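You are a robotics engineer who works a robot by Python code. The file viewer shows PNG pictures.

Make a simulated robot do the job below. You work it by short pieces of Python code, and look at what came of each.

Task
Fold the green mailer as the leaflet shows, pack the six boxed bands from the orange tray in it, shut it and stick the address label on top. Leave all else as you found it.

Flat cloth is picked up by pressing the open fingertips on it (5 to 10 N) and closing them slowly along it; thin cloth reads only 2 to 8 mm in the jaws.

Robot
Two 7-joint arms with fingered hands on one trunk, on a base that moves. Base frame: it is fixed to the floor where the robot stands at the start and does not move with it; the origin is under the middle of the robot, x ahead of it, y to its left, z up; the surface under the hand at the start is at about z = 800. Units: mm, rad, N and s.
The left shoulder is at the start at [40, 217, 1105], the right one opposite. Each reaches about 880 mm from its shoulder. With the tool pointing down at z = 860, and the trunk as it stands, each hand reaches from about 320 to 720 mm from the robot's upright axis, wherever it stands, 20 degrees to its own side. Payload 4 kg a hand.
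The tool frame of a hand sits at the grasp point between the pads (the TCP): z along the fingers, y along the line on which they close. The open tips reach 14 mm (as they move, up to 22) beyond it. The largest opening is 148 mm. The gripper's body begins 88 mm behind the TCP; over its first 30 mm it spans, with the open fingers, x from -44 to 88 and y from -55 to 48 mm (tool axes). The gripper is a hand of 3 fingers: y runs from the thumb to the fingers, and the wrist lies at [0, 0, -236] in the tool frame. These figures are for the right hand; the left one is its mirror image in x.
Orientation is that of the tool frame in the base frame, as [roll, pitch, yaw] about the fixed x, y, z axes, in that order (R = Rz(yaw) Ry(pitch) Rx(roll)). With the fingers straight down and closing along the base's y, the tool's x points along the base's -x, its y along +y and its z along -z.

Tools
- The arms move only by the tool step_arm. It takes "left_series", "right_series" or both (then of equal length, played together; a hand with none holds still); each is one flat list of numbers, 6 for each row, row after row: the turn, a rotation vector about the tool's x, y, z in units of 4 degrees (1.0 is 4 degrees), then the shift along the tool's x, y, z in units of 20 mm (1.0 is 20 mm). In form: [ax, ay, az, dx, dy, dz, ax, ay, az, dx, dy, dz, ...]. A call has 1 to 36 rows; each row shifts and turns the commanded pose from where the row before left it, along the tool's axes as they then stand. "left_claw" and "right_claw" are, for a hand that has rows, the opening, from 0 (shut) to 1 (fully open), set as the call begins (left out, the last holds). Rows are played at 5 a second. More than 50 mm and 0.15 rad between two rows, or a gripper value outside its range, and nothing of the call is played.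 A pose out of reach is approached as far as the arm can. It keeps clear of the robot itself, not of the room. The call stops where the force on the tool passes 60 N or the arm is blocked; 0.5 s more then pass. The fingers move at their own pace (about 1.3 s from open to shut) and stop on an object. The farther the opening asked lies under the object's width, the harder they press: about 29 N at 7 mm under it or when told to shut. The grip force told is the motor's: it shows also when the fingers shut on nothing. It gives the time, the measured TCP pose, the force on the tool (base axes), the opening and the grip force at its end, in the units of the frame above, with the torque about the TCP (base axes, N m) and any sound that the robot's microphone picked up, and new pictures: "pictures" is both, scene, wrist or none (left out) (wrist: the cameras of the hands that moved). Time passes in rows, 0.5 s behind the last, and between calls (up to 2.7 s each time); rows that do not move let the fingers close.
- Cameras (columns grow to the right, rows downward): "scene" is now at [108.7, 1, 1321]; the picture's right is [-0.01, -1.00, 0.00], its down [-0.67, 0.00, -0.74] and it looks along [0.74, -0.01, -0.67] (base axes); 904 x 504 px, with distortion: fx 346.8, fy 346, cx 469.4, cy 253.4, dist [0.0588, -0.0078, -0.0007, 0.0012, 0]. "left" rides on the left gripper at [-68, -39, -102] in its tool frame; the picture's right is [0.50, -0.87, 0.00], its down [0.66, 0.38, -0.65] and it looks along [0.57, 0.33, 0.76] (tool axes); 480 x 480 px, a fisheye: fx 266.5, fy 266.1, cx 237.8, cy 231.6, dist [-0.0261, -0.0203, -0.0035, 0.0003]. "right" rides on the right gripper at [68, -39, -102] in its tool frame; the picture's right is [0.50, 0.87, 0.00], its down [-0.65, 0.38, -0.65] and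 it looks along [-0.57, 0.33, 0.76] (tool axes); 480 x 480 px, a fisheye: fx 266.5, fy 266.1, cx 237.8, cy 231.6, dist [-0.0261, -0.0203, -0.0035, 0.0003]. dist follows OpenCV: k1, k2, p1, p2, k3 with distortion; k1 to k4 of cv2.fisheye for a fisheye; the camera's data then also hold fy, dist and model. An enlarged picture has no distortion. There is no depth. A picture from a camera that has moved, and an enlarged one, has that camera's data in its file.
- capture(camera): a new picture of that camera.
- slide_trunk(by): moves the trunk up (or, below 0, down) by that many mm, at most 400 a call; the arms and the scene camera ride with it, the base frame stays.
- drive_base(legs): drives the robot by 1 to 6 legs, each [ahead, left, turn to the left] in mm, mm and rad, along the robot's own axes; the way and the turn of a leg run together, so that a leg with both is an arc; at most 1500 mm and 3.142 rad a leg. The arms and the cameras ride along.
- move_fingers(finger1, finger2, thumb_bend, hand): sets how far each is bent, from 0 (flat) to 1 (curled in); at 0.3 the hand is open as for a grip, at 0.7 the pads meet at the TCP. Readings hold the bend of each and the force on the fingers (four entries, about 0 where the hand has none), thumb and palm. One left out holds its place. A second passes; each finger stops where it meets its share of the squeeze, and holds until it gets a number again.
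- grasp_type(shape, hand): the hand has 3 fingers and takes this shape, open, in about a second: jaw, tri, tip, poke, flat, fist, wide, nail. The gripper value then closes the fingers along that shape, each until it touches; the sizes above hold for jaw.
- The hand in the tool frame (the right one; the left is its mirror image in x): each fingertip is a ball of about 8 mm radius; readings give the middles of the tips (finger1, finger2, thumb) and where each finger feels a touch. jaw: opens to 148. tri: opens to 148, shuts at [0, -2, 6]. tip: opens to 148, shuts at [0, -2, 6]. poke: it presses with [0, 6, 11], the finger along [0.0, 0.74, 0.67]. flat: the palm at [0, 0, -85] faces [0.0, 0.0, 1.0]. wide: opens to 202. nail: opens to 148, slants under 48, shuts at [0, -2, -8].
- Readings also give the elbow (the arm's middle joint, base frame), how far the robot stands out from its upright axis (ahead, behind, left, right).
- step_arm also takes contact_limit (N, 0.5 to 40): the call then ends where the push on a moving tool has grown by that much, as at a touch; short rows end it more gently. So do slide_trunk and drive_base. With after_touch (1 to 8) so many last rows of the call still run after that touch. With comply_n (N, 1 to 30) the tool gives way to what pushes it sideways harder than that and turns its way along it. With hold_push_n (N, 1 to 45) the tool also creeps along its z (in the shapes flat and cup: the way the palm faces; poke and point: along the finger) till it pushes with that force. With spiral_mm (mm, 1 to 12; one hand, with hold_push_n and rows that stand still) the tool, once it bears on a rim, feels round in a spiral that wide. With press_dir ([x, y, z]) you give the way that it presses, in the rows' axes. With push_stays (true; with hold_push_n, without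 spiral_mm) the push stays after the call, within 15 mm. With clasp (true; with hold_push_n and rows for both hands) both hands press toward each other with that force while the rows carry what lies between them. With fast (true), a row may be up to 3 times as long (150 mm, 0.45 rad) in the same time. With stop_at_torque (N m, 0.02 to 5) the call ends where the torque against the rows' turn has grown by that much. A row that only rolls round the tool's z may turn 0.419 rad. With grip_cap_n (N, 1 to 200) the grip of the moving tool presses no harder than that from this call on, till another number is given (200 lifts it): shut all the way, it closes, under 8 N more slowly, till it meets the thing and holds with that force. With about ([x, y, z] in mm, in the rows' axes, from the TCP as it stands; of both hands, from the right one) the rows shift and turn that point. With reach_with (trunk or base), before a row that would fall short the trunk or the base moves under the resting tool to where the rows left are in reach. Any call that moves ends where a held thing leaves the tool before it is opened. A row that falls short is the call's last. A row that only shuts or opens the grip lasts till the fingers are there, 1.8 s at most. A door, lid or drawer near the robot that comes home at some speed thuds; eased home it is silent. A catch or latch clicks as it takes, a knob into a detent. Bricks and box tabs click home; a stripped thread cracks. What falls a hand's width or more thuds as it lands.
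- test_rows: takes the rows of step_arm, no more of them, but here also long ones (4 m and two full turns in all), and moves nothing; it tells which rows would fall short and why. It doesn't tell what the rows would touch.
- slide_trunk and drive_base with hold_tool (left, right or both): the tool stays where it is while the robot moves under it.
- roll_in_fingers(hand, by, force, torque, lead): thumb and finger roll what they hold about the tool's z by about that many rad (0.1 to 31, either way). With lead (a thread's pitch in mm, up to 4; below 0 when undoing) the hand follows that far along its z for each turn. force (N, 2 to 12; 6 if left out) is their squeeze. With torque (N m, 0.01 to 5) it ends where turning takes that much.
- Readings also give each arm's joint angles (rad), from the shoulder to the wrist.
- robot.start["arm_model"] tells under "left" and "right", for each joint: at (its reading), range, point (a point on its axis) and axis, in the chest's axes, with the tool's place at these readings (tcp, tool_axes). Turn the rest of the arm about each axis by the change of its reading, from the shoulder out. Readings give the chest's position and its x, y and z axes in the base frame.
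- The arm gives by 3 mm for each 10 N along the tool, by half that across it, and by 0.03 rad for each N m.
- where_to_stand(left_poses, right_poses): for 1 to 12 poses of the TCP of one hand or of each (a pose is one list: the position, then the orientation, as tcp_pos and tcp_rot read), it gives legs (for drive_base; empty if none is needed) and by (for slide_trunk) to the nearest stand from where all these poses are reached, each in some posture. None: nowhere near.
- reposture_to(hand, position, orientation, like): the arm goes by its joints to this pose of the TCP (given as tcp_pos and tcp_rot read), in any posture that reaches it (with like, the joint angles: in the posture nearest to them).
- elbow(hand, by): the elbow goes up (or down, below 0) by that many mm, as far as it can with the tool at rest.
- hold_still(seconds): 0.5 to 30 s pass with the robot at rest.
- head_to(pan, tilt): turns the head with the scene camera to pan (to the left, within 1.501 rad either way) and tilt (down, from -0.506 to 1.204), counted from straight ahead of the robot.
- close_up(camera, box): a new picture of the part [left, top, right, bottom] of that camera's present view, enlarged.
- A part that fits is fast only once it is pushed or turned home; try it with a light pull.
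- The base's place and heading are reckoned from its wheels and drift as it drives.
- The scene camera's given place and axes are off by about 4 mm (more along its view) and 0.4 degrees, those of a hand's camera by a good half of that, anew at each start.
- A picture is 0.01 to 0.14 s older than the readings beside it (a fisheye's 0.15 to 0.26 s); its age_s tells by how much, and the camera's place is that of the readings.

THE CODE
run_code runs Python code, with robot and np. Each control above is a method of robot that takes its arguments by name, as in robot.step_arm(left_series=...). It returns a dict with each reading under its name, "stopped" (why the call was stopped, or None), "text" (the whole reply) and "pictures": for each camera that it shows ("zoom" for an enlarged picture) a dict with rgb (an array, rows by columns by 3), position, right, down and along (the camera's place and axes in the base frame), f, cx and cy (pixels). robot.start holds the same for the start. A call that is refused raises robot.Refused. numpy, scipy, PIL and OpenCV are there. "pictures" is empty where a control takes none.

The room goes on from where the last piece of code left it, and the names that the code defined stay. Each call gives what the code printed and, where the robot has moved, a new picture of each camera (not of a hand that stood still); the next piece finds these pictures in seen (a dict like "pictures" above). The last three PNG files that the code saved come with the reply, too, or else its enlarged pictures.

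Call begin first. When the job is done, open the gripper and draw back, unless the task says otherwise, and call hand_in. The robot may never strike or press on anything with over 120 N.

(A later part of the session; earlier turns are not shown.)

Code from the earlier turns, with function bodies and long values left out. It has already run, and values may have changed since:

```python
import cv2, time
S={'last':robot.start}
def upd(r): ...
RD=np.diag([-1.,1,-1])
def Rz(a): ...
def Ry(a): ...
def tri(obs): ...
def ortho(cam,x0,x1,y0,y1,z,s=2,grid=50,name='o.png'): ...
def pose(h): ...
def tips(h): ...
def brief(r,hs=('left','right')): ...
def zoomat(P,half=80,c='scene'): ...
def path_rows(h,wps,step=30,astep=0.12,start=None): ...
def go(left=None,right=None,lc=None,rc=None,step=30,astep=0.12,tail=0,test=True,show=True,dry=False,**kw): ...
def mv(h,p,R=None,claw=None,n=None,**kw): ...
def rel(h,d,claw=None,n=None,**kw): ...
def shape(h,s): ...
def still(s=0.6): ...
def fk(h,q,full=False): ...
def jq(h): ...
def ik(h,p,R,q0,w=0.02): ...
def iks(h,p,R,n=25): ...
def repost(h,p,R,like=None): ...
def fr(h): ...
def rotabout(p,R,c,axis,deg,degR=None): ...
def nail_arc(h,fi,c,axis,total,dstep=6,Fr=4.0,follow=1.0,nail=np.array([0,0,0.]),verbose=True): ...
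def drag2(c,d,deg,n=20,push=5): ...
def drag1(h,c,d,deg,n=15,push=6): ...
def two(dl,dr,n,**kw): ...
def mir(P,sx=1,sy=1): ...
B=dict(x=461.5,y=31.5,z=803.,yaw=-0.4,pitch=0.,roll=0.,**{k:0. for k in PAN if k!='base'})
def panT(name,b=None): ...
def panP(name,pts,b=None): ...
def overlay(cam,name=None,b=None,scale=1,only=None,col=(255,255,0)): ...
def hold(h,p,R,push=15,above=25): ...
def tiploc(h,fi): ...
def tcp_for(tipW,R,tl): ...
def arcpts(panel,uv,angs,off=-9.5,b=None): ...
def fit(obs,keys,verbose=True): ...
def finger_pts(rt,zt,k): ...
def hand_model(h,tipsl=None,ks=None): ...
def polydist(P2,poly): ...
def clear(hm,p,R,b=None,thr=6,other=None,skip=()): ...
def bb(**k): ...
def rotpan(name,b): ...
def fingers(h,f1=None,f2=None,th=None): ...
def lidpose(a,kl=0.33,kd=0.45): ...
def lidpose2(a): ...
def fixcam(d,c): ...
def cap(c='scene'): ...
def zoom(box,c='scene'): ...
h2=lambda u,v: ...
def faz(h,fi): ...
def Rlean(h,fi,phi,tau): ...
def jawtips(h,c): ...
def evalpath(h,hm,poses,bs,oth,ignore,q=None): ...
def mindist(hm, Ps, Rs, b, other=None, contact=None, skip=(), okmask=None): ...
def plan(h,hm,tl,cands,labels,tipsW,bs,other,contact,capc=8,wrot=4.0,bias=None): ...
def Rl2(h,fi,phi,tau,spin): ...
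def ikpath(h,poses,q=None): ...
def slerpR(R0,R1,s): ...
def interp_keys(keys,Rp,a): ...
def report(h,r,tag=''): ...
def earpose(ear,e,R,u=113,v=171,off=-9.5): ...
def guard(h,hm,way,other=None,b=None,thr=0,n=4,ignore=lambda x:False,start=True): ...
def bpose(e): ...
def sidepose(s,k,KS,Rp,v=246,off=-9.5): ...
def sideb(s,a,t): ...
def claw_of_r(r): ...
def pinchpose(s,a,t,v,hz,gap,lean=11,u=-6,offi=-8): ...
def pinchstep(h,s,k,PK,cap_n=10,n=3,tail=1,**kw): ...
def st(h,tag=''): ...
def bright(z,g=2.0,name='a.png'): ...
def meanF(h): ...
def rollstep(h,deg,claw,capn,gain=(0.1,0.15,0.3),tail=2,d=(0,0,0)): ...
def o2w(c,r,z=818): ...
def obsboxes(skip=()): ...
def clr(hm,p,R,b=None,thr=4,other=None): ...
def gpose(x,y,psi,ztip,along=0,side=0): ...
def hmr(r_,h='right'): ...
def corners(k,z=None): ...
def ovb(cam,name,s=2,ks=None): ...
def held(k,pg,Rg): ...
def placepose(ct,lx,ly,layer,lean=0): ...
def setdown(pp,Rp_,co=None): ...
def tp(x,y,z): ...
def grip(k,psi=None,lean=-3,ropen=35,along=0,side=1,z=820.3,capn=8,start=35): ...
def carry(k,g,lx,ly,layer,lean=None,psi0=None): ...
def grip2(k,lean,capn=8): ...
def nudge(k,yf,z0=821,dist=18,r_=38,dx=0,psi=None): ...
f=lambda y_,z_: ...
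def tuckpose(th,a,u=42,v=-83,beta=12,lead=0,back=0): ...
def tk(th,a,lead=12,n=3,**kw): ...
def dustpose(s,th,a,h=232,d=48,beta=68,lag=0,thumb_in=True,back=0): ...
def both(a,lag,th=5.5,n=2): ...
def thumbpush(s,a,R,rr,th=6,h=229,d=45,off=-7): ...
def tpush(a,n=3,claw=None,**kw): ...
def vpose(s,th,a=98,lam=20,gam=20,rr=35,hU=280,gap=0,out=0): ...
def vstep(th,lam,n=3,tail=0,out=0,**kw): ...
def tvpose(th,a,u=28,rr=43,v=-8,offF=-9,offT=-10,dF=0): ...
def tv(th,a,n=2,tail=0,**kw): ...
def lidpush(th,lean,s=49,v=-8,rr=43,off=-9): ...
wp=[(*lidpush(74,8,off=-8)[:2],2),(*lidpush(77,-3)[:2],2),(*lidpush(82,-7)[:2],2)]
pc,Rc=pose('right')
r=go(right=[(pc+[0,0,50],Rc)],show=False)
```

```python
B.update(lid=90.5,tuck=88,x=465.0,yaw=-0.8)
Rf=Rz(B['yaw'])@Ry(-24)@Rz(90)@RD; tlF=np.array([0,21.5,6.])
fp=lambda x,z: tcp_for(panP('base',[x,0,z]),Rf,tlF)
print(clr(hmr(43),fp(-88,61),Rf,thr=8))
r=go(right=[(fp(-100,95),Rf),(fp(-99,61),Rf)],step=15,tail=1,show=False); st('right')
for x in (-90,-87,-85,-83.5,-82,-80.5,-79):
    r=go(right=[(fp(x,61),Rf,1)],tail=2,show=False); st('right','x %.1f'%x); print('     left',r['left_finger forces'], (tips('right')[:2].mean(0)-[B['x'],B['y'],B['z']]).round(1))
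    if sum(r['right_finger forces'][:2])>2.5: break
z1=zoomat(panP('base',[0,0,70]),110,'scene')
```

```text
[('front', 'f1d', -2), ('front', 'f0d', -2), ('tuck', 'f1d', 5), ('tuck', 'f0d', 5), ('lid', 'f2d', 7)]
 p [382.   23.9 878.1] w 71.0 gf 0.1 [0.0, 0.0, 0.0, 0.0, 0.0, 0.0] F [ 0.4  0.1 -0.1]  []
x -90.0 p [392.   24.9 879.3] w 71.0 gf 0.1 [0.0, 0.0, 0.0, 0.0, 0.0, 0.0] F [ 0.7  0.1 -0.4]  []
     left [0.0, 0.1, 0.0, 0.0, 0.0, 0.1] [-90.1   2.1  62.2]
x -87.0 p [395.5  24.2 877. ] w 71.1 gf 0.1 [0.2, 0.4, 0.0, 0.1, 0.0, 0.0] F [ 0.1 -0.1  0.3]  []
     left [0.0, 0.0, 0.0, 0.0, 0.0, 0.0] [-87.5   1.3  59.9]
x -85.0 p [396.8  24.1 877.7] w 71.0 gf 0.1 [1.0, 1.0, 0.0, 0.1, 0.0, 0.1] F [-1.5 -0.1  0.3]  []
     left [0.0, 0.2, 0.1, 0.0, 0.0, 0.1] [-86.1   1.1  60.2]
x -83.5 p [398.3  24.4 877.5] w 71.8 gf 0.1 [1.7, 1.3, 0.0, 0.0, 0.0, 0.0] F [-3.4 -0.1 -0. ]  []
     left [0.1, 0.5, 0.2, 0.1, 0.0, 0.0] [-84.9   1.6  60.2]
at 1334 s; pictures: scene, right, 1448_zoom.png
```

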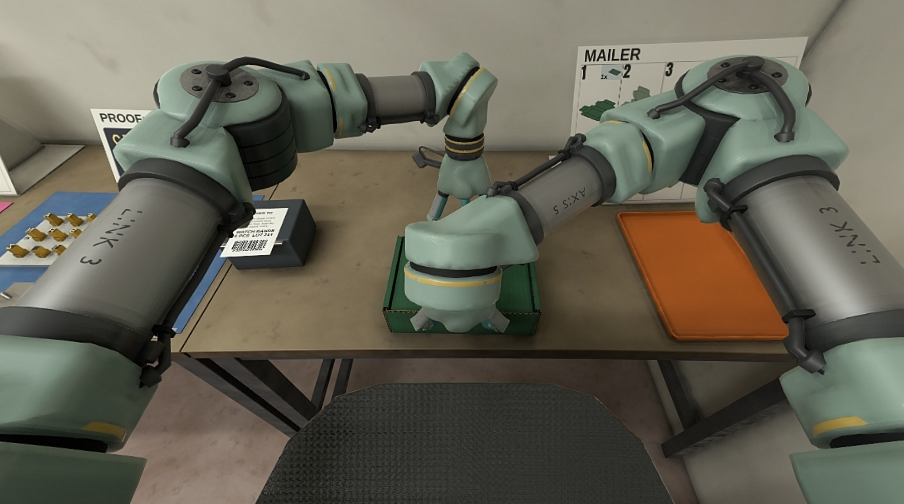

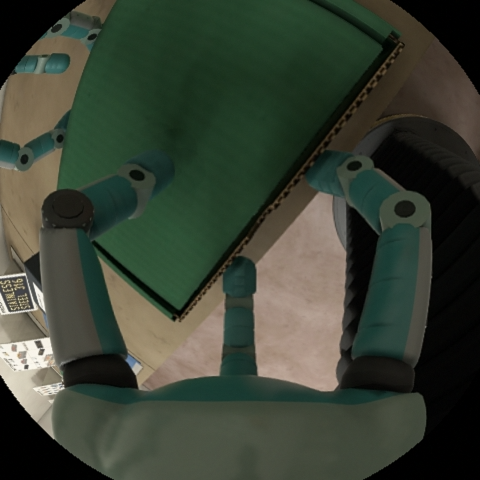

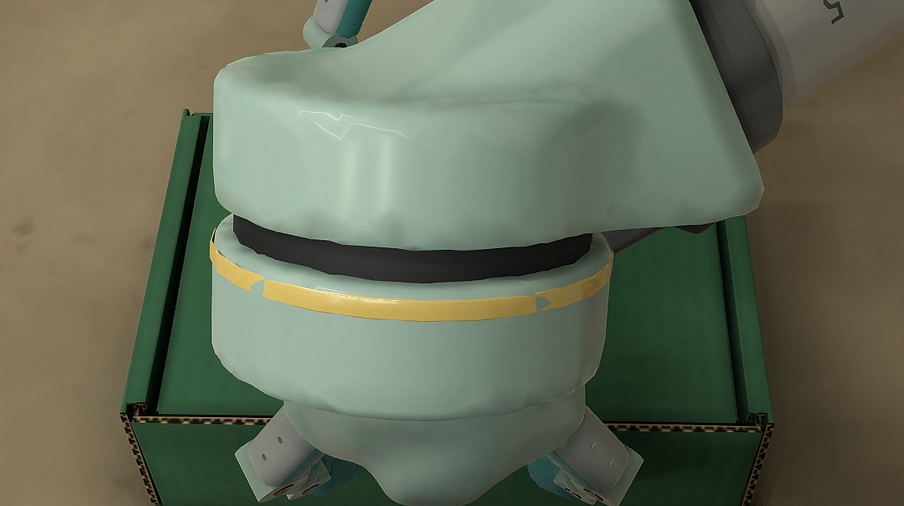

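```python
for x in (-82,-80.5,-79):
    r=go(right=[(fp(x,61),Rf,1)],tail=2,show=False); st('right','x %.1f'%x); print('     left',r['left_finger forces'], (tips('right')[:2].mean(0)-[B['x'],B['y'],B['z']]).round(1))
    if sum(r['right_finger forces'][:2])>5.5: break
z0=zoomat(panP('base',[0,0,70]),110,'scene')
still(30); st('right','held')
r=go(right=[(fp(-95,61),Rf,4),(fp(-100,110),Rf)],show=False)
pl,Rl=pose('left')
r=go(right=[(np.array([380,-120,960.]),Rz(90)@RD),(np.array([360,-330,960.]),Rz(60)@RD)],left=[(pl+[15,0,0],Rl,3),(pl+[15,10,70],Rl),(np.array([500,200,990.]),Rz(90)@RD),(np.array([380,300,990.]),Rz(90)@RD)],tail=2,show=False)
z1=zoomat(panP('base',[0,0,50]),110,'scene')
```

```text
x -82.0 p [400.4  23.5 878.2] w 71.2 gf 0.0 [2.1, 2.3, 0.0, 0.1, 0.0, 0.0] F [-3.7 -0.  -1.1]  []
     left [0.8, 1.6, 0.0, 0.0, 0.0, 0.0] [-82.9   0.5  61.2]
x -80.5 p [400.8  23.9 878.4] w 71.1 gf 0.0 [3.3, 3.0, 0.0, 0.0, 0.0, 0.0] F [-6.2  0.   1. ]  []
     left [1.2, 2.4, 0.1, 0.0, 0.1, 0.0] [-81.8   0.5  61.3]
held p [400.9  23.5 878.4] w 71.2 gf 0.1 [3.9, 2.2, 0.0, 0.0, 0.1, 0.0] F [-6.3  0.2 -0. ]  []
at 1373 s; pictures: scene, right, left, 1455_zoom.png, 1462_zoom.png
```

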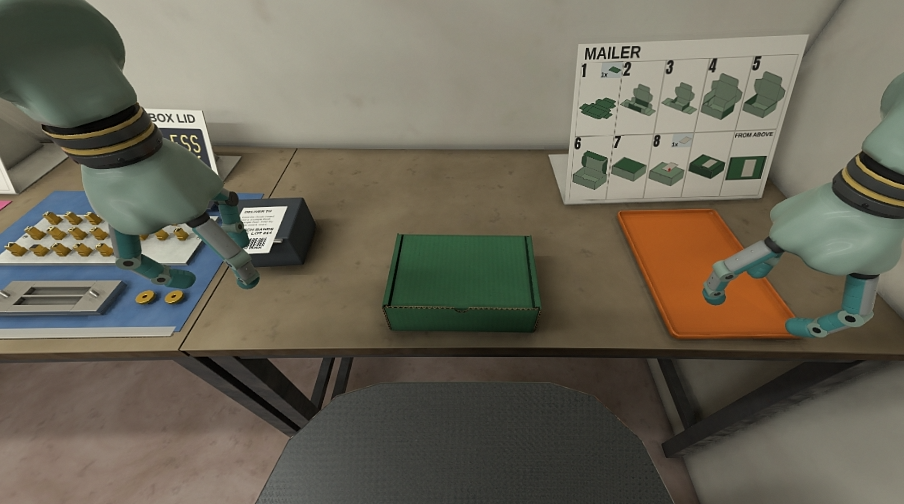

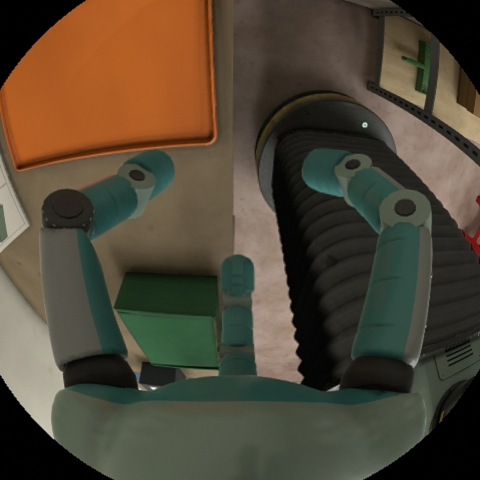

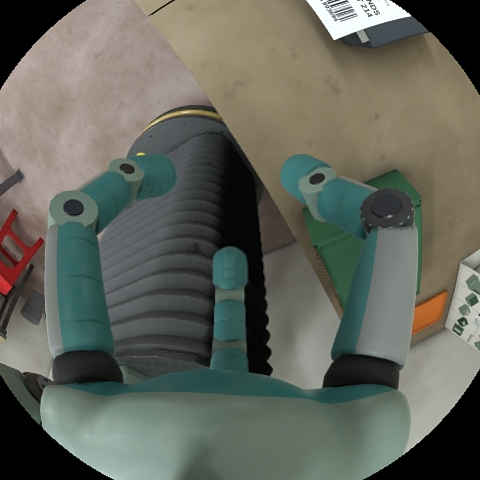

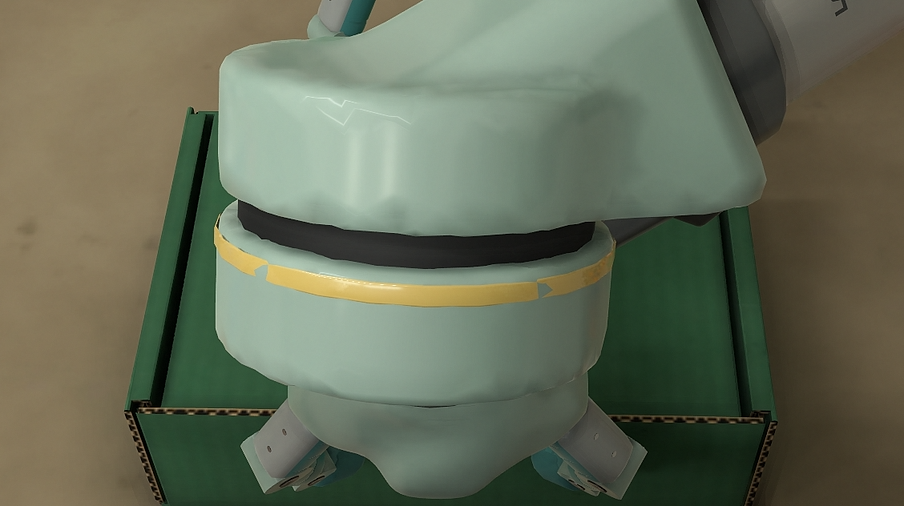

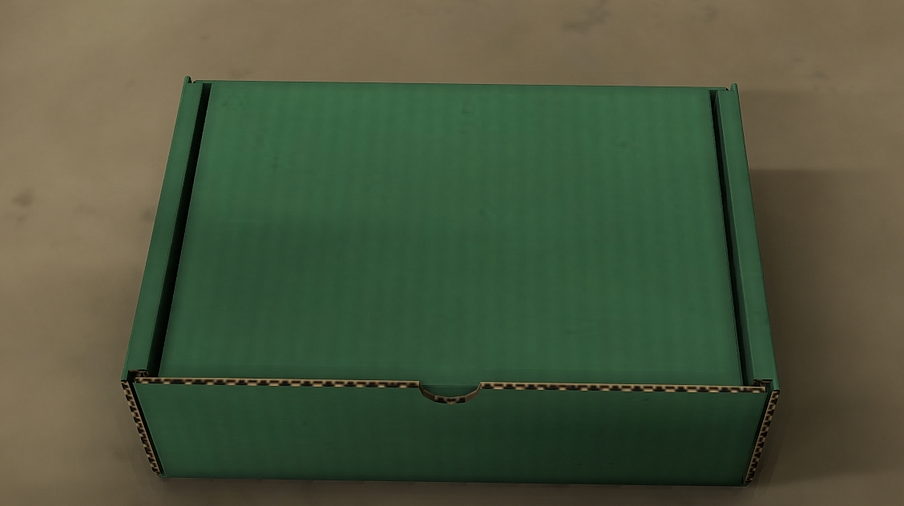

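```python
r=go(left=[(np.array([330,200,900.]),Rz(135)@RD)],right=[(np.array([300,-420,930.]),Rz(30)@RD)],tail=2,show=False)
zl=zoom([640,130,775,205],'scene')
zd=zoomat([560,385,860],65,'scene')
overlay(zoomat(panP('base',[0,0,50]),110,'scene'),'ov.png',bb(front=90.5,back=91.5,lid=90),2)
```

```text
at 1376 s; pictures: scene, right, left, ov.png
```

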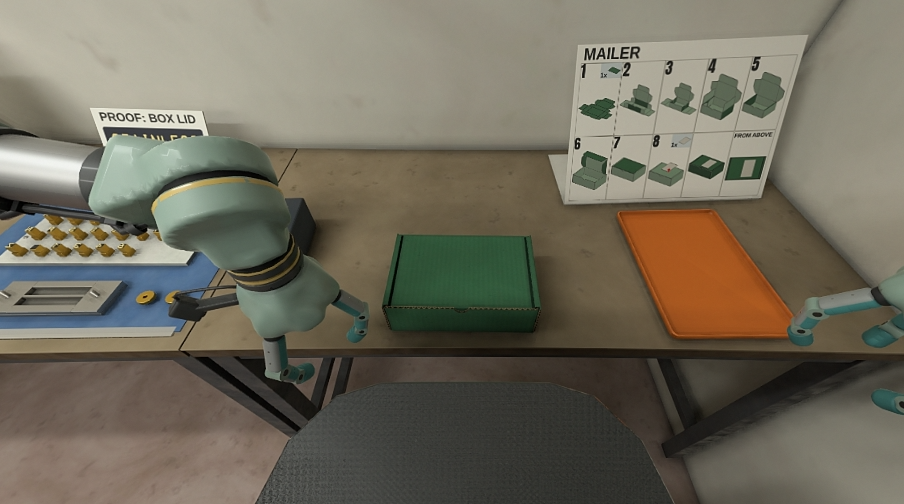

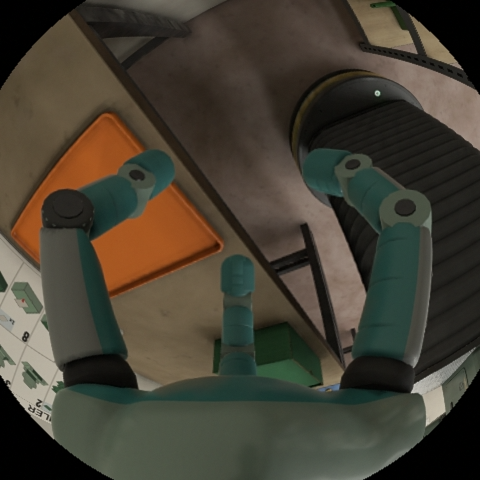

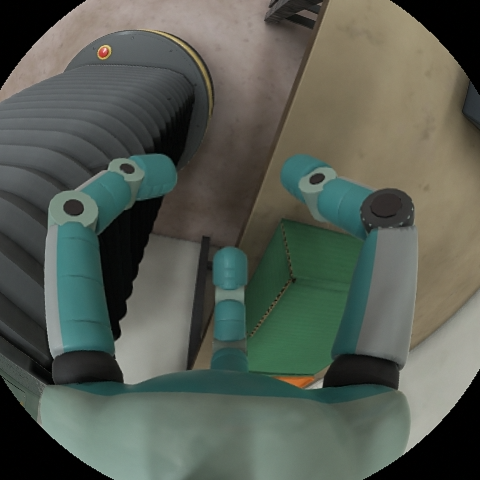

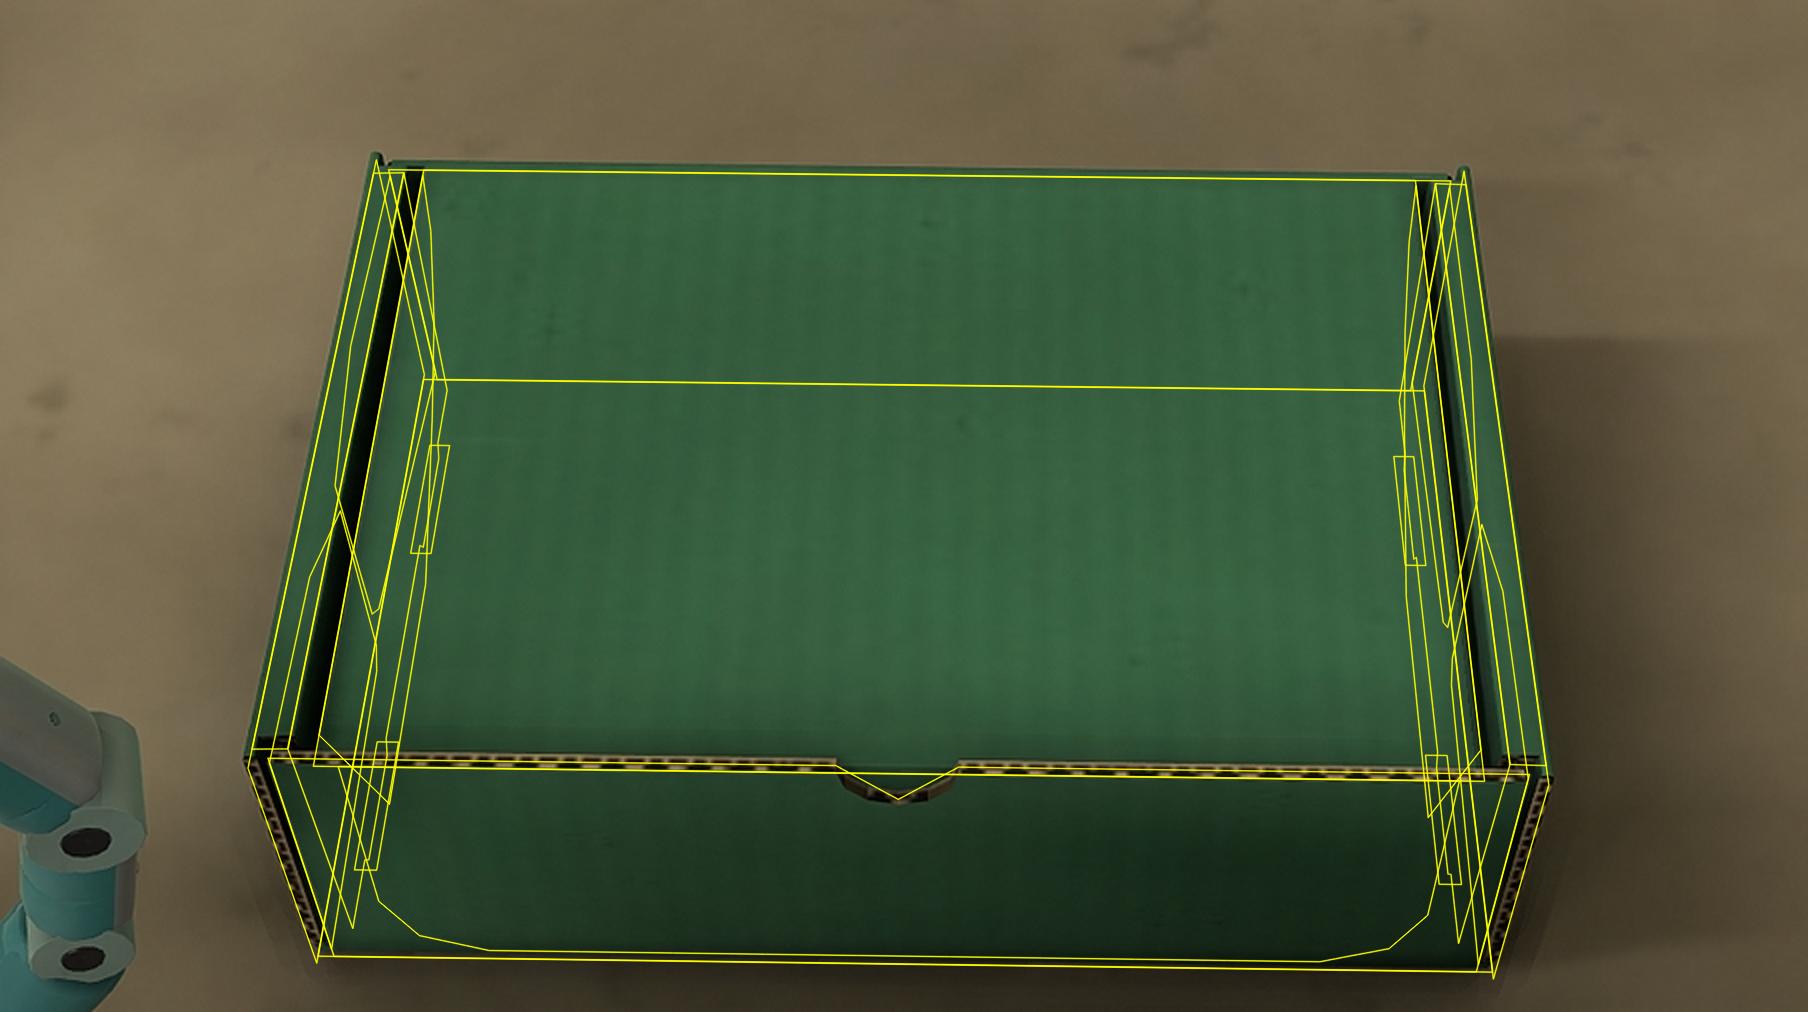

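```python
zl=zoom([640,130,775,205],'scene')
zd=zoomat([560,385,860],65,'scene')
zl2=zoom([715,140,775,190],'scene')
```

```text
at 1376 s; pictures: 1472_zoom.png, 1474_zoom.png, 1475_zoom.png
```

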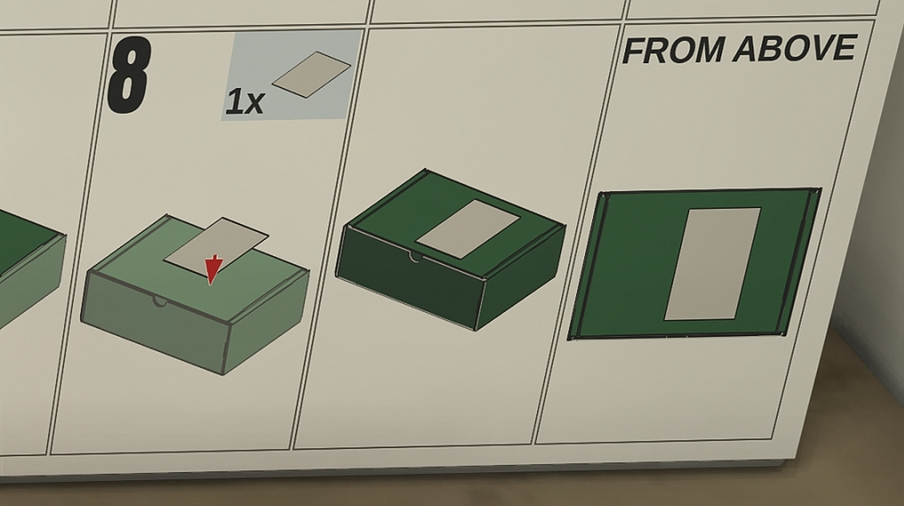

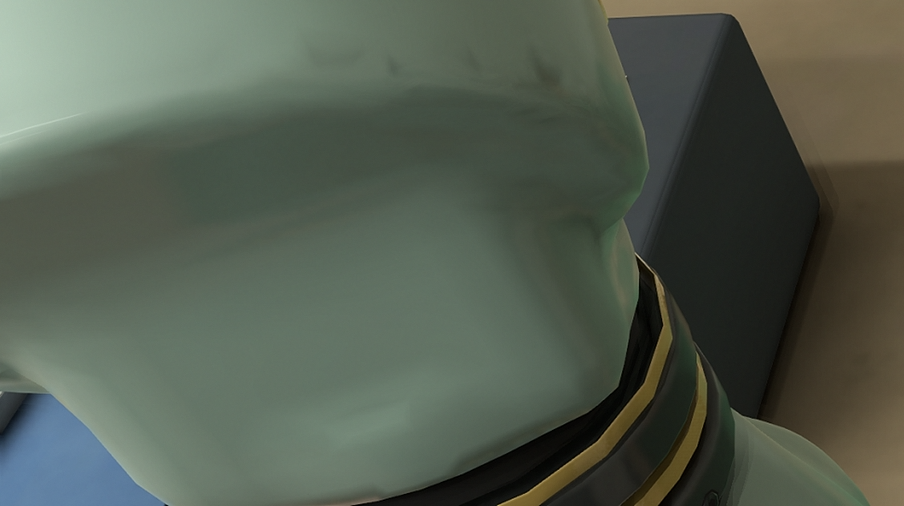

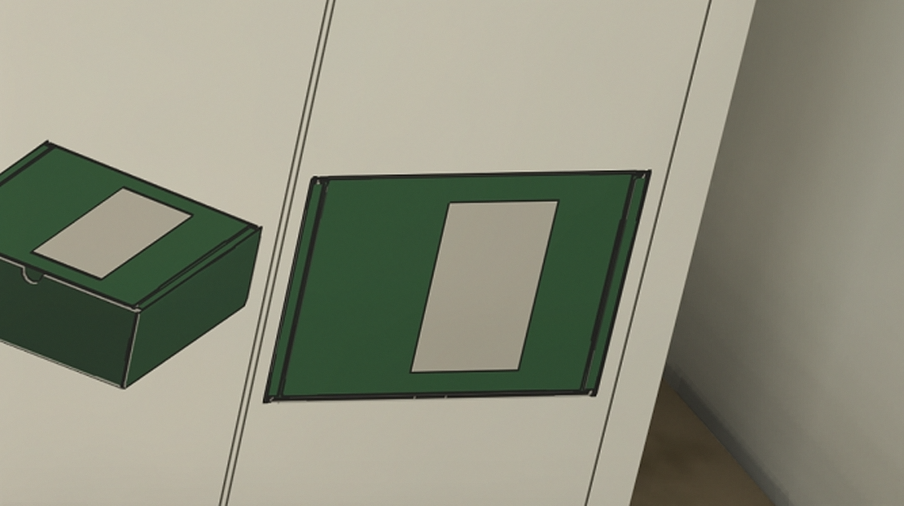

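```python
Hh=cv2.getPerspectiveTransform(np.float32([[312,177],[651,170],[596,396],[263,403]]),np.float32([[76.5,118],[76.5,-118],[-76.5,-118],[-76.5,118]]))
Lc=cv2.perspectiveTransform(np.float32([[[449,202],[559,200],[519,370],[411,373]]]),Hh)[0]; print(Lc.round(1),Lc.mean(0))
B.update(front=90.5,back=91.3,lid=90)
r=go(left=[(np.array([330,300,940.]),Rz(150)@RD),(np.array([330,450,900.]),Rz(170)@RD)],lc=1,tail=3,show=False); print([l for l in r['text'].split('\n') if 'stands out' in l or 'elbow' in l])
zd=zoomat([560,385,860],60,'scene')
zL=zoomat([545,385,860],75,'left')
```

```text
[[ 57.9  18.2]
 [ 57.7 -58.6]
 [-57.4 -58.7]
 [-57.9  17.5]] [  0.05 -20.4 ]
['left_elbow: [252.2, 555.1, 1108.4]', 'right_elbow: [106.3, -596.4, 1108.8]', 'stands out: [388.0, 276.0, 649.0, 651.0]']
at 1379 s; pictures: scene, left, 1479_zoom.png, 1481_zoom.png
```

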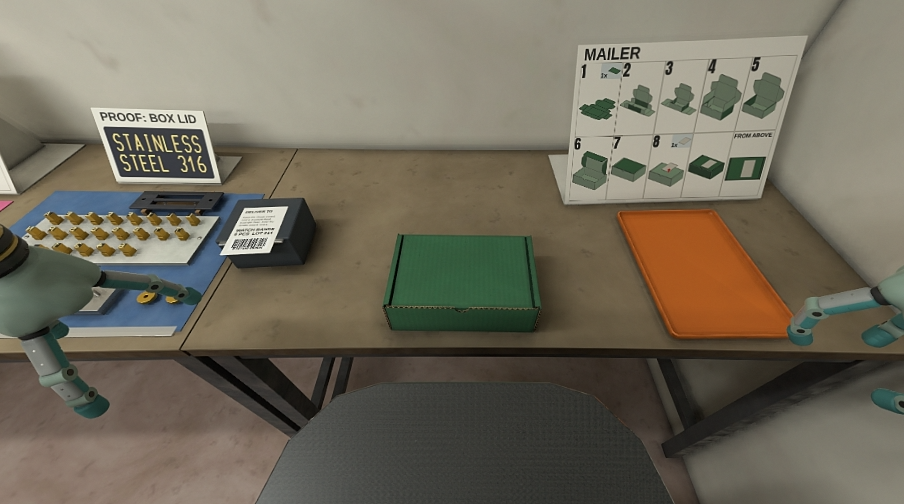

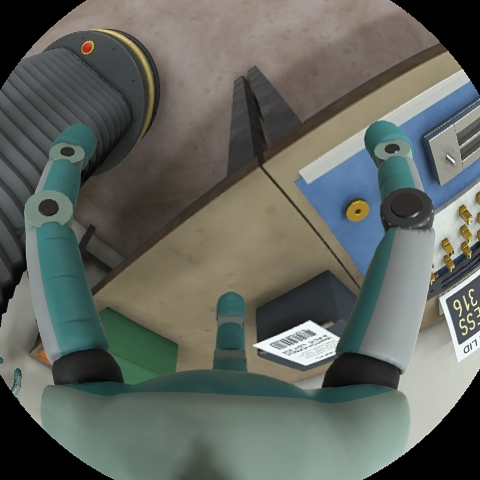

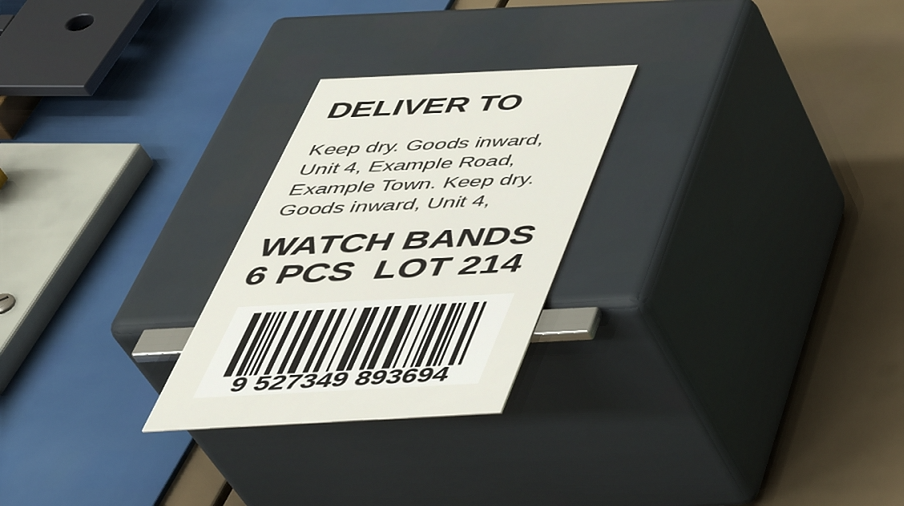

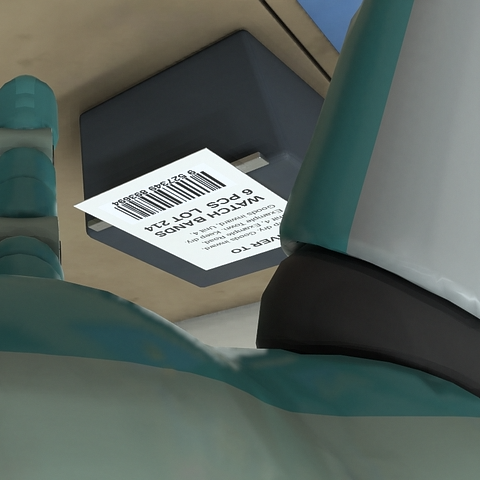

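```python
print(tri([(zd,142,432),(zL,207,148)]))
print(tri([(zd,502,413),(zL,75,206)]))
print(tri([(zd,638,65),(zL,207,270)]))
print(tri([(zd,592,335),(zL,88,224)]))
from PIL import Image
Image.fromarray(zd['rgb']).save('zd.png'); Image.fromarray(zL['rgb']).save('zL.png')
c=cap('scene'); Image.fromarray(c['rgb']).save('sc.png')
import inspect
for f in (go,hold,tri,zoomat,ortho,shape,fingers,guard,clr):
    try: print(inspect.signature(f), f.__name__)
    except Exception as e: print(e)
```

```text
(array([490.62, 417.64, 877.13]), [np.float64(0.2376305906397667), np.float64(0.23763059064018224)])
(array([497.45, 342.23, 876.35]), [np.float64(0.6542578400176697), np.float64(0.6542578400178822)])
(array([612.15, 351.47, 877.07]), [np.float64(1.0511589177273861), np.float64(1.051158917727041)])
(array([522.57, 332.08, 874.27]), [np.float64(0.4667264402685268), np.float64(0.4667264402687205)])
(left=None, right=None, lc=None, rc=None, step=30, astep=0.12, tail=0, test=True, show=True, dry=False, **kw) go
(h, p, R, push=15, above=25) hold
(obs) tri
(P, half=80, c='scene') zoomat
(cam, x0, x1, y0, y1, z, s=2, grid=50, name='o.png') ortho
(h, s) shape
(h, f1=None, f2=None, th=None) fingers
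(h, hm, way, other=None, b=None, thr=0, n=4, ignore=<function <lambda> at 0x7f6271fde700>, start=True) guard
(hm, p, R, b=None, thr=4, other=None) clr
at 1379 s; pictures: zd.png, zL.png, sc.png
```

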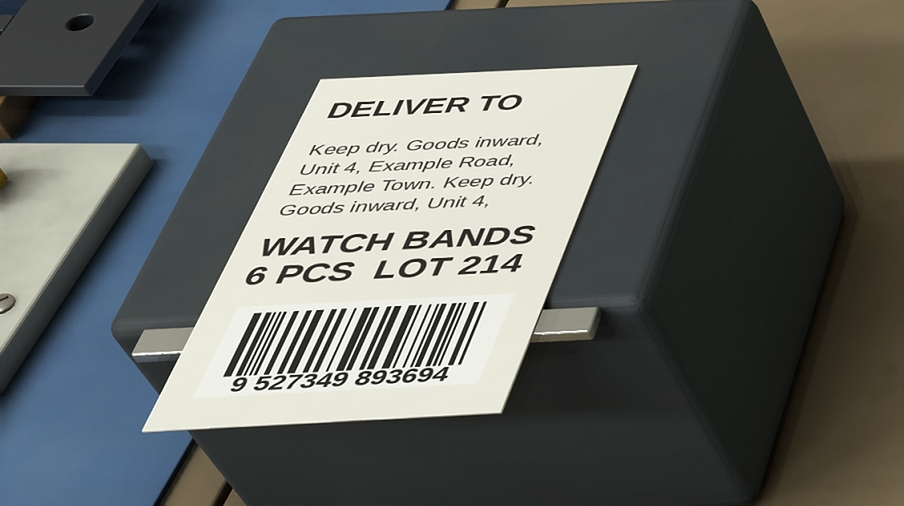

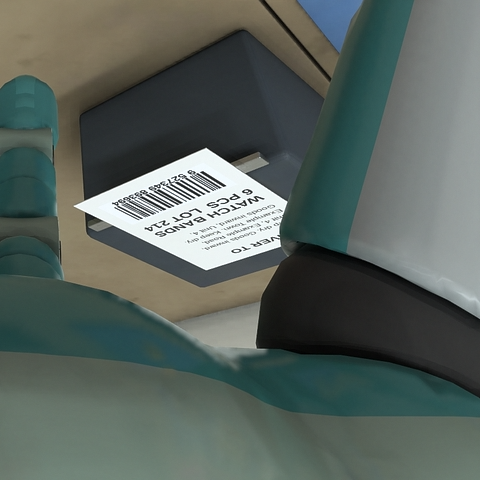

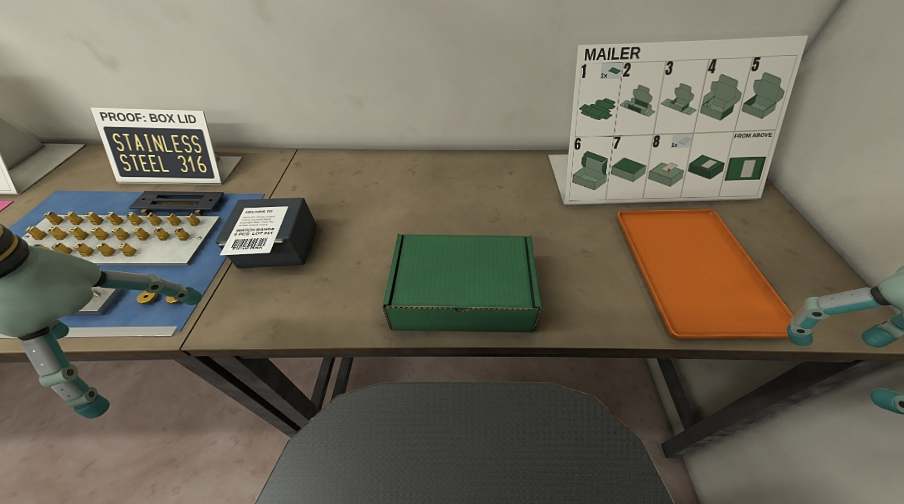

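```python
import types
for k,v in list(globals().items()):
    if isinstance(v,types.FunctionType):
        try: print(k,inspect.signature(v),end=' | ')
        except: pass
print()
print(type(ik), ikpath)
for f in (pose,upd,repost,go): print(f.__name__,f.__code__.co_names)
print(pose('left'),pose('right'))
```

```text
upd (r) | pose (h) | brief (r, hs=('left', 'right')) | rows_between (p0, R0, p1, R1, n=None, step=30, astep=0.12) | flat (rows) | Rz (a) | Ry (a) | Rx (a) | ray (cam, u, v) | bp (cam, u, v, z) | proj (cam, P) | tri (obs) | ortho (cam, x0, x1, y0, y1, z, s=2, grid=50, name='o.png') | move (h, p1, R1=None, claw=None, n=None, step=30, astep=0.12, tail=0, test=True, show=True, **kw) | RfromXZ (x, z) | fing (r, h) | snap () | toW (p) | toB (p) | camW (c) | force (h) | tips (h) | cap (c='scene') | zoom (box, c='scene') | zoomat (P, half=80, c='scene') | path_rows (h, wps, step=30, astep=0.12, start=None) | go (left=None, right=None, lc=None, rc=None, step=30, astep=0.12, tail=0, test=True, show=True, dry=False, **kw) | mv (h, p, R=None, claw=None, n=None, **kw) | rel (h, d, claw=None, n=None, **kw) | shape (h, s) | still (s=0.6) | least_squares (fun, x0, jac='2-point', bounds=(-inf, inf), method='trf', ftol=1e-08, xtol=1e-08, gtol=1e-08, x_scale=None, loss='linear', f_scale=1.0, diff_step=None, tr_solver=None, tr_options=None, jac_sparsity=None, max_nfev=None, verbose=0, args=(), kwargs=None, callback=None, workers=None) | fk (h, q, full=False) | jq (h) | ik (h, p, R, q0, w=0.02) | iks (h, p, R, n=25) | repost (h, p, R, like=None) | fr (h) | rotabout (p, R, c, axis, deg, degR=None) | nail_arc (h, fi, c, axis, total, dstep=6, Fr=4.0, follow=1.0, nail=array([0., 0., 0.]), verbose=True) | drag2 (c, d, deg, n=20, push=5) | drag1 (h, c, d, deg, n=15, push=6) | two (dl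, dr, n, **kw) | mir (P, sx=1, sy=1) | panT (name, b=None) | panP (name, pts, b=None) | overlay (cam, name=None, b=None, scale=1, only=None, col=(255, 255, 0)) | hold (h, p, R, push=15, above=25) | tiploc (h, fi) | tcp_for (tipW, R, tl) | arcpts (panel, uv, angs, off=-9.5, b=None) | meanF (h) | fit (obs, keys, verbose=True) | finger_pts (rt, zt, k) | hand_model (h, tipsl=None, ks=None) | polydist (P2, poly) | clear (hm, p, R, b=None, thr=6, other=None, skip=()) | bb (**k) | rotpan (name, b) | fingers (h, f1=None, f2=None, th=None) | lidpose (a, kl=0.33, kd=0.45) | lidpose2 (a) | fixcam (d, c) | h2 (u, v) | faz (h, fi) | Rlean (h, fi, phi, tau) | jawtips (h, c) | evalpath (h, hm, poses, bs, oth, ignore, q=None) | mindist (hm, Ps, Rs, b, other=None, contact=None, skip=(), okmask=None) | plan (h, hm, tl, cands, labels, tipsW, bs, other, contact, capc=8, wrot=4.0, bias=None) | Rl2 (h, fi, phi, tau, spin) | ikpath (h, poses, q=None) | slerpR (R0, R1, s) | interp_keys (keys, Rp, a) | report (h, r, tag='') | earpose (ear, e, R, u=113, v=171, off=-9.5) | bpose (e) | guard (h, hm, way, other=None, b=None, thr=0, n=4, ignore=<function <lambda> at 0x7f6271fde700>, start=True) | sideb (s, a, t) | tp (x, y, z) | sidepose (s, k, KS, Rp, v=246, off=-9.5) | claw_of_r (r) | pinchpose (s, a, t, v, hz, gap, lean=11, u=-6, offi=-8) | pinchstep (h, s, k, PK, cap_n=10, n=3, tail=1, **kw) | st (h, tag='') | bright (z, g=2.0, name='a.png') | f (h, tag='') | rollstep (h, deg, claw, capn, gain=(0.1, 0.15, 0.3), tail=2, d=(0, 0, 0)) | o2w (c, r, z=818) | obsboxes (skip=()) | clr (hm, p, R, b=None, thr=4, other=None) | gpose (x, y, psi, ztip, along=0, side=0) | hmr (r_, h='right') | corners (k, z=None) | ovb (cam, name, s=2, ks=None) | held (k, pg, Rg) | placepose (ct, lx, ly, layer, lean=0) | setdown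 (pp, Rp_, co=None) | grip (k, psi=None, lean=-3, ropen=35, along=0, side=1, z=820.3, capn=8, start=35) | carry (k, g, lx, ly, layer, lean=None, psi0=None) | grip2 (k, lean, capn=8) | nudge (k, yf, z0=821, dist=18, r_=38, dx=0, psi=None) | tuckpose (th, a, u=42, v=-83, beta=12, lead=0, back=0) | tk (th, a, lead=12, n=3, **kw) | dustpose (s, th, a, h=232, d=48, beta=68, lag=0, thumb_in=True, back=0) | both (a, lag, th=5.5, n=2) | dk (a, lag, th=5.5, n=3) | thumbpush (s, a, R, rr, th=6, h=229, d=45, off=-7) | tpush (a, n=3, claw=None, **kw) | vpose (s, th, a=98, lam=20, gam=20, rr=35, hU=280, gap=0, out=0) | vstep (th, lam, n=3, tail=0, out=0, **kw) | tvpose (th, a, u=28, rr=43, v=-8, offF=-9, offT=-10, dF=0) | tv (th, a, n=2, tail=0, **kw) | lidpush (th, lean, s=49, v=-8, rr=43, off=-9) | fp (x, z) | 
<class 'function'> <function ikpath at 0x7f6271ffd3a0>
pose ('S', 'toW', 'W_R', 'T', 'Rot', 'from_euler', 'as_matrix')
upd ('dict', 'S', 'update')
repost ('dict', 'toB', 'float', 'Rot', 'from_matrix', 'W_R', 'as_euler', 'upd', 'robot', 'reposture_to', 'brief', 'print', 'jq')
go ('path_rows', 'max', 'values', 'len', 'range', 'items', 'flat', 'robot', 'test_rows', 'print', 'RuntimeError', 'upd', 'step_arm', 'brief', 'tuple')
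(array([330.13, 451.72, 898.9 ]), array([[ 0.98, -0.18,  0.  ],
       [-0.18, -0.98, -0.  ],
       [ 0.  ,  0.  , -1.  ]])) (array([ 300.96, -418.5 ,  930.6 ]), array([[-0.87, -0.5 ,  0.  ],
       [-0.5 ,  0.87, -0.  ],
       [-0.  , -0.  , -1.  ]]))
at 1379 s; pictures: none, as the robot has not moved
```

```python
Rh=np.array([[0,0,1],[-1,0,0],[0,-1,0]],float)  # cols x=(0,-1,0), y=(0,0,-1), z=(1,0,0)
print(np.linalg.det(Rh))
def RH(phi,al): return Rz(phi)@Ry(al)@Rh
print(RH(0,15)[:,2])
np.set_printoptions(precision=2,suppress=True,linewidth=160)
for nm,P,phis,al in (('pick',np.array([500,381,877.]),(5,-10,-25),0),('place',np.array([414,3.5,902.]),(-1,-16,-31),15)):
  for back in (0,80):
    for phi in phis:
        R=RH(phi,al); r=iks('left',P+[back,0,0],R,n=14)
        print(nm,back,phi,len(r) if r is not None else None)
        for x in r[:3]: print('   ',x)
```

```text
1.0
[ 0.97  0.   -0.26]
pick 0 5 13
    (np.float64(0.24145476899608465), array([ 0.65,  1.29, -1.47,  2.27, -0.46, -1.47, -0.72]))
    (np.float64(0.24145350808485988), array([ 0.24,  1.24, -0.97,  2.27, -0.5 , -1.31, -0.89]))
    (np.float64(0.24144002770188466), array([ 0.4 ,  1.27, -1.17,  2.27,  1.87,  1.38,  1.54]))
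pick 0 -10 13
    (np.float64(0.3547763898931646), array([ 1.22,  1.39, -2.11,  2.16, -0.83, -1.18, -0.44]))
    (np.float64(0.3547730569171885), array([ 0.63,  1.41, -1.44,  2.16, -0.87, -1.04, -0.55]))
    (np.float64(0.3547634739816736), array([ 0.45,  1.41, -1.24,  2.16, -0.88, -1.  , -0.58]))
pick 0 -25 14
    (np.float64(0.5294117613043776), array([ 0.77,  1.47, -1.55,  1.98, -1.44, -0.81, -0.08]))
    (np.float64(0.5293745215655157), array([ 0.45,  1.46, -1.2 ,  1.98, -1.48, -0.75, -0.09]))
    (np.float64(0.5293715754396657), array([ 0.66,  1.47, -1.43,  1.98, -1.46, -0.79, -0.08]))
pick 80 5 13
    (np.float64(0.45273424119057637), array([ 0.48,  1.12, -1.03,  2.06, -0.43, -1.14, -1.  ]))
    (np.float64(0.4527297948181275), array([ 0.65,  1.16, -1.25,  2.06, -0.41, -1.23, -0.89]))
    (np.float64(0.45271744250876456), array([ 0.53,  1.14, -1.1 ,  2.06, -0.42, -1.17, -0.96]))
pick 80 -10 14
    (np.float64(0.5598302703500999), array([ 0.19,  1.14, -0.63,  1.95, -0.8 , -0.55, -1.  ]))
    (np.float64(0.5598176132777031), array([ 0.44,  1.23, -0.99,  1.95, -0.84, -0.71, -0.78]))
    (np.float64(0.5597923050372893), array([ 0.46,  1.24, -1.01,  1.95, -0.84, -0.72, -0.77]))
pick 80 -25 14
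    (np.float64(0.7415752085437206), array([ 1.12,  1.31, -1.8 ,  1.77, -1.44, -0.73,  0.  ]))
    (np.float64(0.7415597944386216), array([ 0.72,  1.3 , -1.3 ,  1.77, -1.59, -0.58, -0.01]))
    (np.float64(0.7414549621988875), array([ 0.56,  1.29, -1.1 ,  1.77, -1.66, -0.51, -0.  ]))
place 0 -1 9
    (np.float64(0.0928223422592076), array([ 0.42,  0.03, -1.32,  2.42,  0.04, -2.44, -1.42]))
    (np.float64(0.0928215232978129), array([ 0.48,  0.04, -1.36,  2.42,  0.15, -2.55, -1.29]))
    (np.float64(0.09280069277782133), array([ 0.39,  0.02, -1.29,  2.42, -0.01, -2.38, -1.5 ]))
place 0 -16 0
place 0 -31 0
place 80 -1 12
    (np.float64(0.25112385505140944), array([ 0.74,  0.14, -1.34,  2.26,  0.4 , -2.46, -1.09]))
    (np.float64(0.2510438952703189), array([ 0.54,  0.07, -1.15,  2.26,  1.7 ,  2.19,  0.1 ]))
    (np.float64(0.25103421222654676), array([ 0.37, -0.01, -1.  ,  2.26, -0.09, -1.96, -1.81]))
place 80 -16 3
    (np.float64(0.14135585246732152), array([ 0.64,  0.29, -1.2 ,  2.37,  0.24, -1.93, -1.55]))
    (np.float64(0.14132023616838385), array([ 0.58,  0.26, -1.13,  2.37,  0.21, -1.89, -1.65]))
    (np.float64(0.1412036875358611), array([ 0.35,  0.12, -0.88,  2.37,  2.21,  1.7 ,  0.06]))
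place 80 -31 8
    (np.float64(0.11677554991409123), array([ 1.  ,  0.55, -1.53,  2.4 ,  0.26, -1.56, -1.37]))
    (np.float64(0.1167587782059396), array([ 0.84,  0.53, -1.34,  2.4 ,  0.28, -1.52, -1.56]))
    (np.float64(0.11675712976809605), array([ 1.25,  0.53, -1.81,  2.4 ,  0.26, -1.64, -1.07]))
at 1379 s; pictures: none, as the robot has not moved
```

```python
def elb(q):
    o=fk('left',q,full=True); return o
print(elb(jq('left')))
for nm,P,phis,al in (('pick',np.array([500,381,877.]),(-5,),0),('place',np.array([414,3.5,902.]),(-1,-11,-21),15)):
  for up in (0,60,120):
    for phi in phis:
        R=RH(phi,al); r=iks('left',P+[80,0,-up],R,n=10)
        print(nm,up,phi,len(r))
        for x in r[:3]: print('   ',round(x[0],2),x[1])
```

```text
(array([327.84, 450.23, 900.72]), array([[ 0.98, -0.18,  0.  ],
       [-0.18, -0.98,  0.  ],
       [ 0.  , -0.  , -1.  ]]), array([[  57.41,  160.56, 1105.12],
       [  57.25,  230.76, 1105.22],
       [  58.13,  340.32, 1105.76],
       [  90.32,  595.65, 1110.34],
       [ 178.52,  565.3 , 1120.22],
       [ 327.37,  450.15, 1136.43],
       [ 327.49,  450.19, 1081.43]]))
pick 0 -5 9
    0.52 [ 0.57  1.23 -1.16  2.   -0.67 -0.9  -0.82]
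    0.52 [ 0.66  1.24 -1.27  2.   -0.66 -0.94 -0.77]
    0.52 [ 0.15  1.08 -0.56  2.    2.19  0.65  1.61]
pick 60 -5 10
    0.67 [ 0.41  1.12 -1.07  1.84  1.81  0.87  1.97]
    0.67 [ 0.29  1.08 -0.89  1.84 -0.9  -0.78 -0.8 ]
    0.67 [ 0.23  1.05 -0.79  1.84 -0.91 -0.72 -0.85]
pick 120 -5 10
    0.86 [ 0.61  1.05 -1.45  1.66 -0.95 -1.07 -0.42]
    0.86 [ 0.78  1.05 -1.7   1.66 -0.86 -1.19 -0.33]
    0.86 [ 0.35  1.01 -1.06  1.66 -1.09 -0.86 -0.55]
place 0 -1 7
    0.25 [ 0.74  0.14 -1.34  2.26  0.4  -2.46 -1.09]
    0.25 [ 0.5   0.06 -1.12  2.26  0.06 -2.14 -1.57]
    0.25 [ 0.56  0.09 -1.18  2.26  0.14 -2.23 -1.45]
place 0 -11 7
    0.17 [ 0.87  0.28 -1.46  2.34  0.44 -2.26 -1.09]
    0.17 [ 1.    0.29 -1.58  2.34  0.55 -2.34 -0.89]
    0.17 [ 0.89  0.28 -1.48  2.34  0.45 -2.27 -1.06]
place 0 -21 7
    0.12 [ 0.9   0.41 -1.45  2.39  0.33 -1.91 -1.28]
    0.12 [ 0.99  0.42 -1.56  2.39  0.37 -1.95 -1.16]
    0.12 [ 0.74  0.38 -1.28  2.39  0.28 -1.83 -1.49]
place 60 -1 9
    0.36 [ 0.76  0.21 -1.53  2.15  0.31 -2.35 -0.93]
    0.36 [ 0.88  0.2  -1.65  2.15  0.5  -2.49 -0.69]
    0.36 [ 0.5   0.16 -1.26  2.15 -0.03 -2.03 -1.39]
place 60 -11 6
    0.29 [ 0.77  0.32 -1.53  2.23  0.18 -2.04 -1.13]
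    0.29 [ 0.53  0.28 -1.27  2.23 -0.   -1.82 -1.5 ]
    0.29 [ 0.7   0.32 -1.45  2.23  0.12 -1.97 -1.25]
place 60 -21 5
    0.24 [ 1.17  0.38 -1.96  2.27  0.27 -1.95 -0.78]
    0.24 [ 0.43  0.35 -1.1   2.27  0.   -1.48 -1.8 ]
    0.24 [ 0.27  0.26 -0.91  2.27 -0.   -1.36 -2.07]
place 120 -1 6
    0.51 [ 0.7   0.23 -1.6   2.01  0.12 -2.16 -0.92]
    0.51 [ 0.64  0.23 -1.54  2.01  1.77  2.1   0.7 ]
    0.51 [ 0.34  0.17 -1.19  2.01 -0.29 -1.72 -1.48]
place 120 -11 10
    0.43 [ 0.53  0.33 -1.39  2.08 -0.14 -1.69 -1.35]
    0.43 [ 1.05  0.26 -2.01  2.08  0.34 -2.18 -0.55]
    0.43 [ 0.66  0.34 -1.55  2.08 -0.04 -1.82 -1.16]
place 120 -21 8
    0.39 [ 0.88  0.44 -1.78  2.12 -0.03 -1.68 -1.04]
    0.39 [ 0.21  0.3  -0.95  2.12 -0.2  -1.13 -2.  ]
    0.39 [ 0.43  0.41 -1.23  2.12 -0.19 -1.32 -1.64]
at 1379 s; pictures: none, as the robot has not moved
```

```python
r=upd(robot.drive_base(legs=[[-75,0,0]])); print(r['stopped'])
r=upd(robot.slide_trunk(by=80)); print(r['stopped'])
print(pose('left')[0],pose('right')[0],S['last']['robot x, y, heading'],S['last']['chest position'])
Rp=RH(-5,0)
for q0 in ([0.57,1.2,-1.2,1.9,-0.7,-0.9,-0.8],):
    for P in ([380,395,1000],[420,390,900],[500,381,877]):
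        o=ik('left',np.array(P,float),Rp,np.array(q0)); print(P,o)
        q=o[0] if len(o[0].shape) else o[1]
        print(fk('left',q,full=True)[2])
```

```text
None
None
[256.95 450.42 978.4 ] [ 227.71 -418.29 1009.7 ] [42.8, -3.8, -0.11] [47.1, -4.7, 1183.0]
[380, 395, 1000] (array([ 0.46,  1.56, -1.3 ,  2.37, -0.73, -1.2 , -0.59]), np.float64(0.013860228993183859), np.float64(0.00015768476651713327), np.float64(0.1385830615648347))
[[ -17.07  160.72 1184.02]
 [ -17.19  230.92 1184.12]
 [ -17.01  340.48 1183.51]
 [   3.39  595.94 1159.29]
 [  58.59  552.29 1097.27]
 [ 145.19  415.47 1000.01]
 [ 199.99  410.7   999.99]]
[420, 390, 900] (array([ 0.35,  1.29, -1.25,  2.05, -0.89, -1.15, -0.54]), np.float64(0.009613621474442693), np.float64(0.00029675980511675507), np.float64(0.46328079232497554))
[[ -17.07  160.72 1184.02]
 [ -17.19  230.92 1184.12]
 [  -7.03  336.43 1156.38]
 [  35.11  574.81 1068.88]
 [  90.64  537.27 1003.26]
 [ 185.18  410.42  900.06]
 [ 239.98  405.66  900.03]]
[500, 381, 877] (array([ 0.49,  1.12, -1.22,  1.81, -0.91, -0.95, -0.6 ]), np.float64(0.008123056540749499), np.float64(0.0003870585576047615), np.float64(0.7075832775903406))
[[ -17.07  160.72 1184.02]
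 [ -17.19  230.92 1184.12]
 [   5.1   329.47 1141.76]
 [  78.22  546.96 1025.08]
 [ 145.46  516.32  967.31]
 [ 265.17  401.39  877.08]
 [ 319.97  396.64  877.05]]
at 1383 s; pictures: scene, right, left
```

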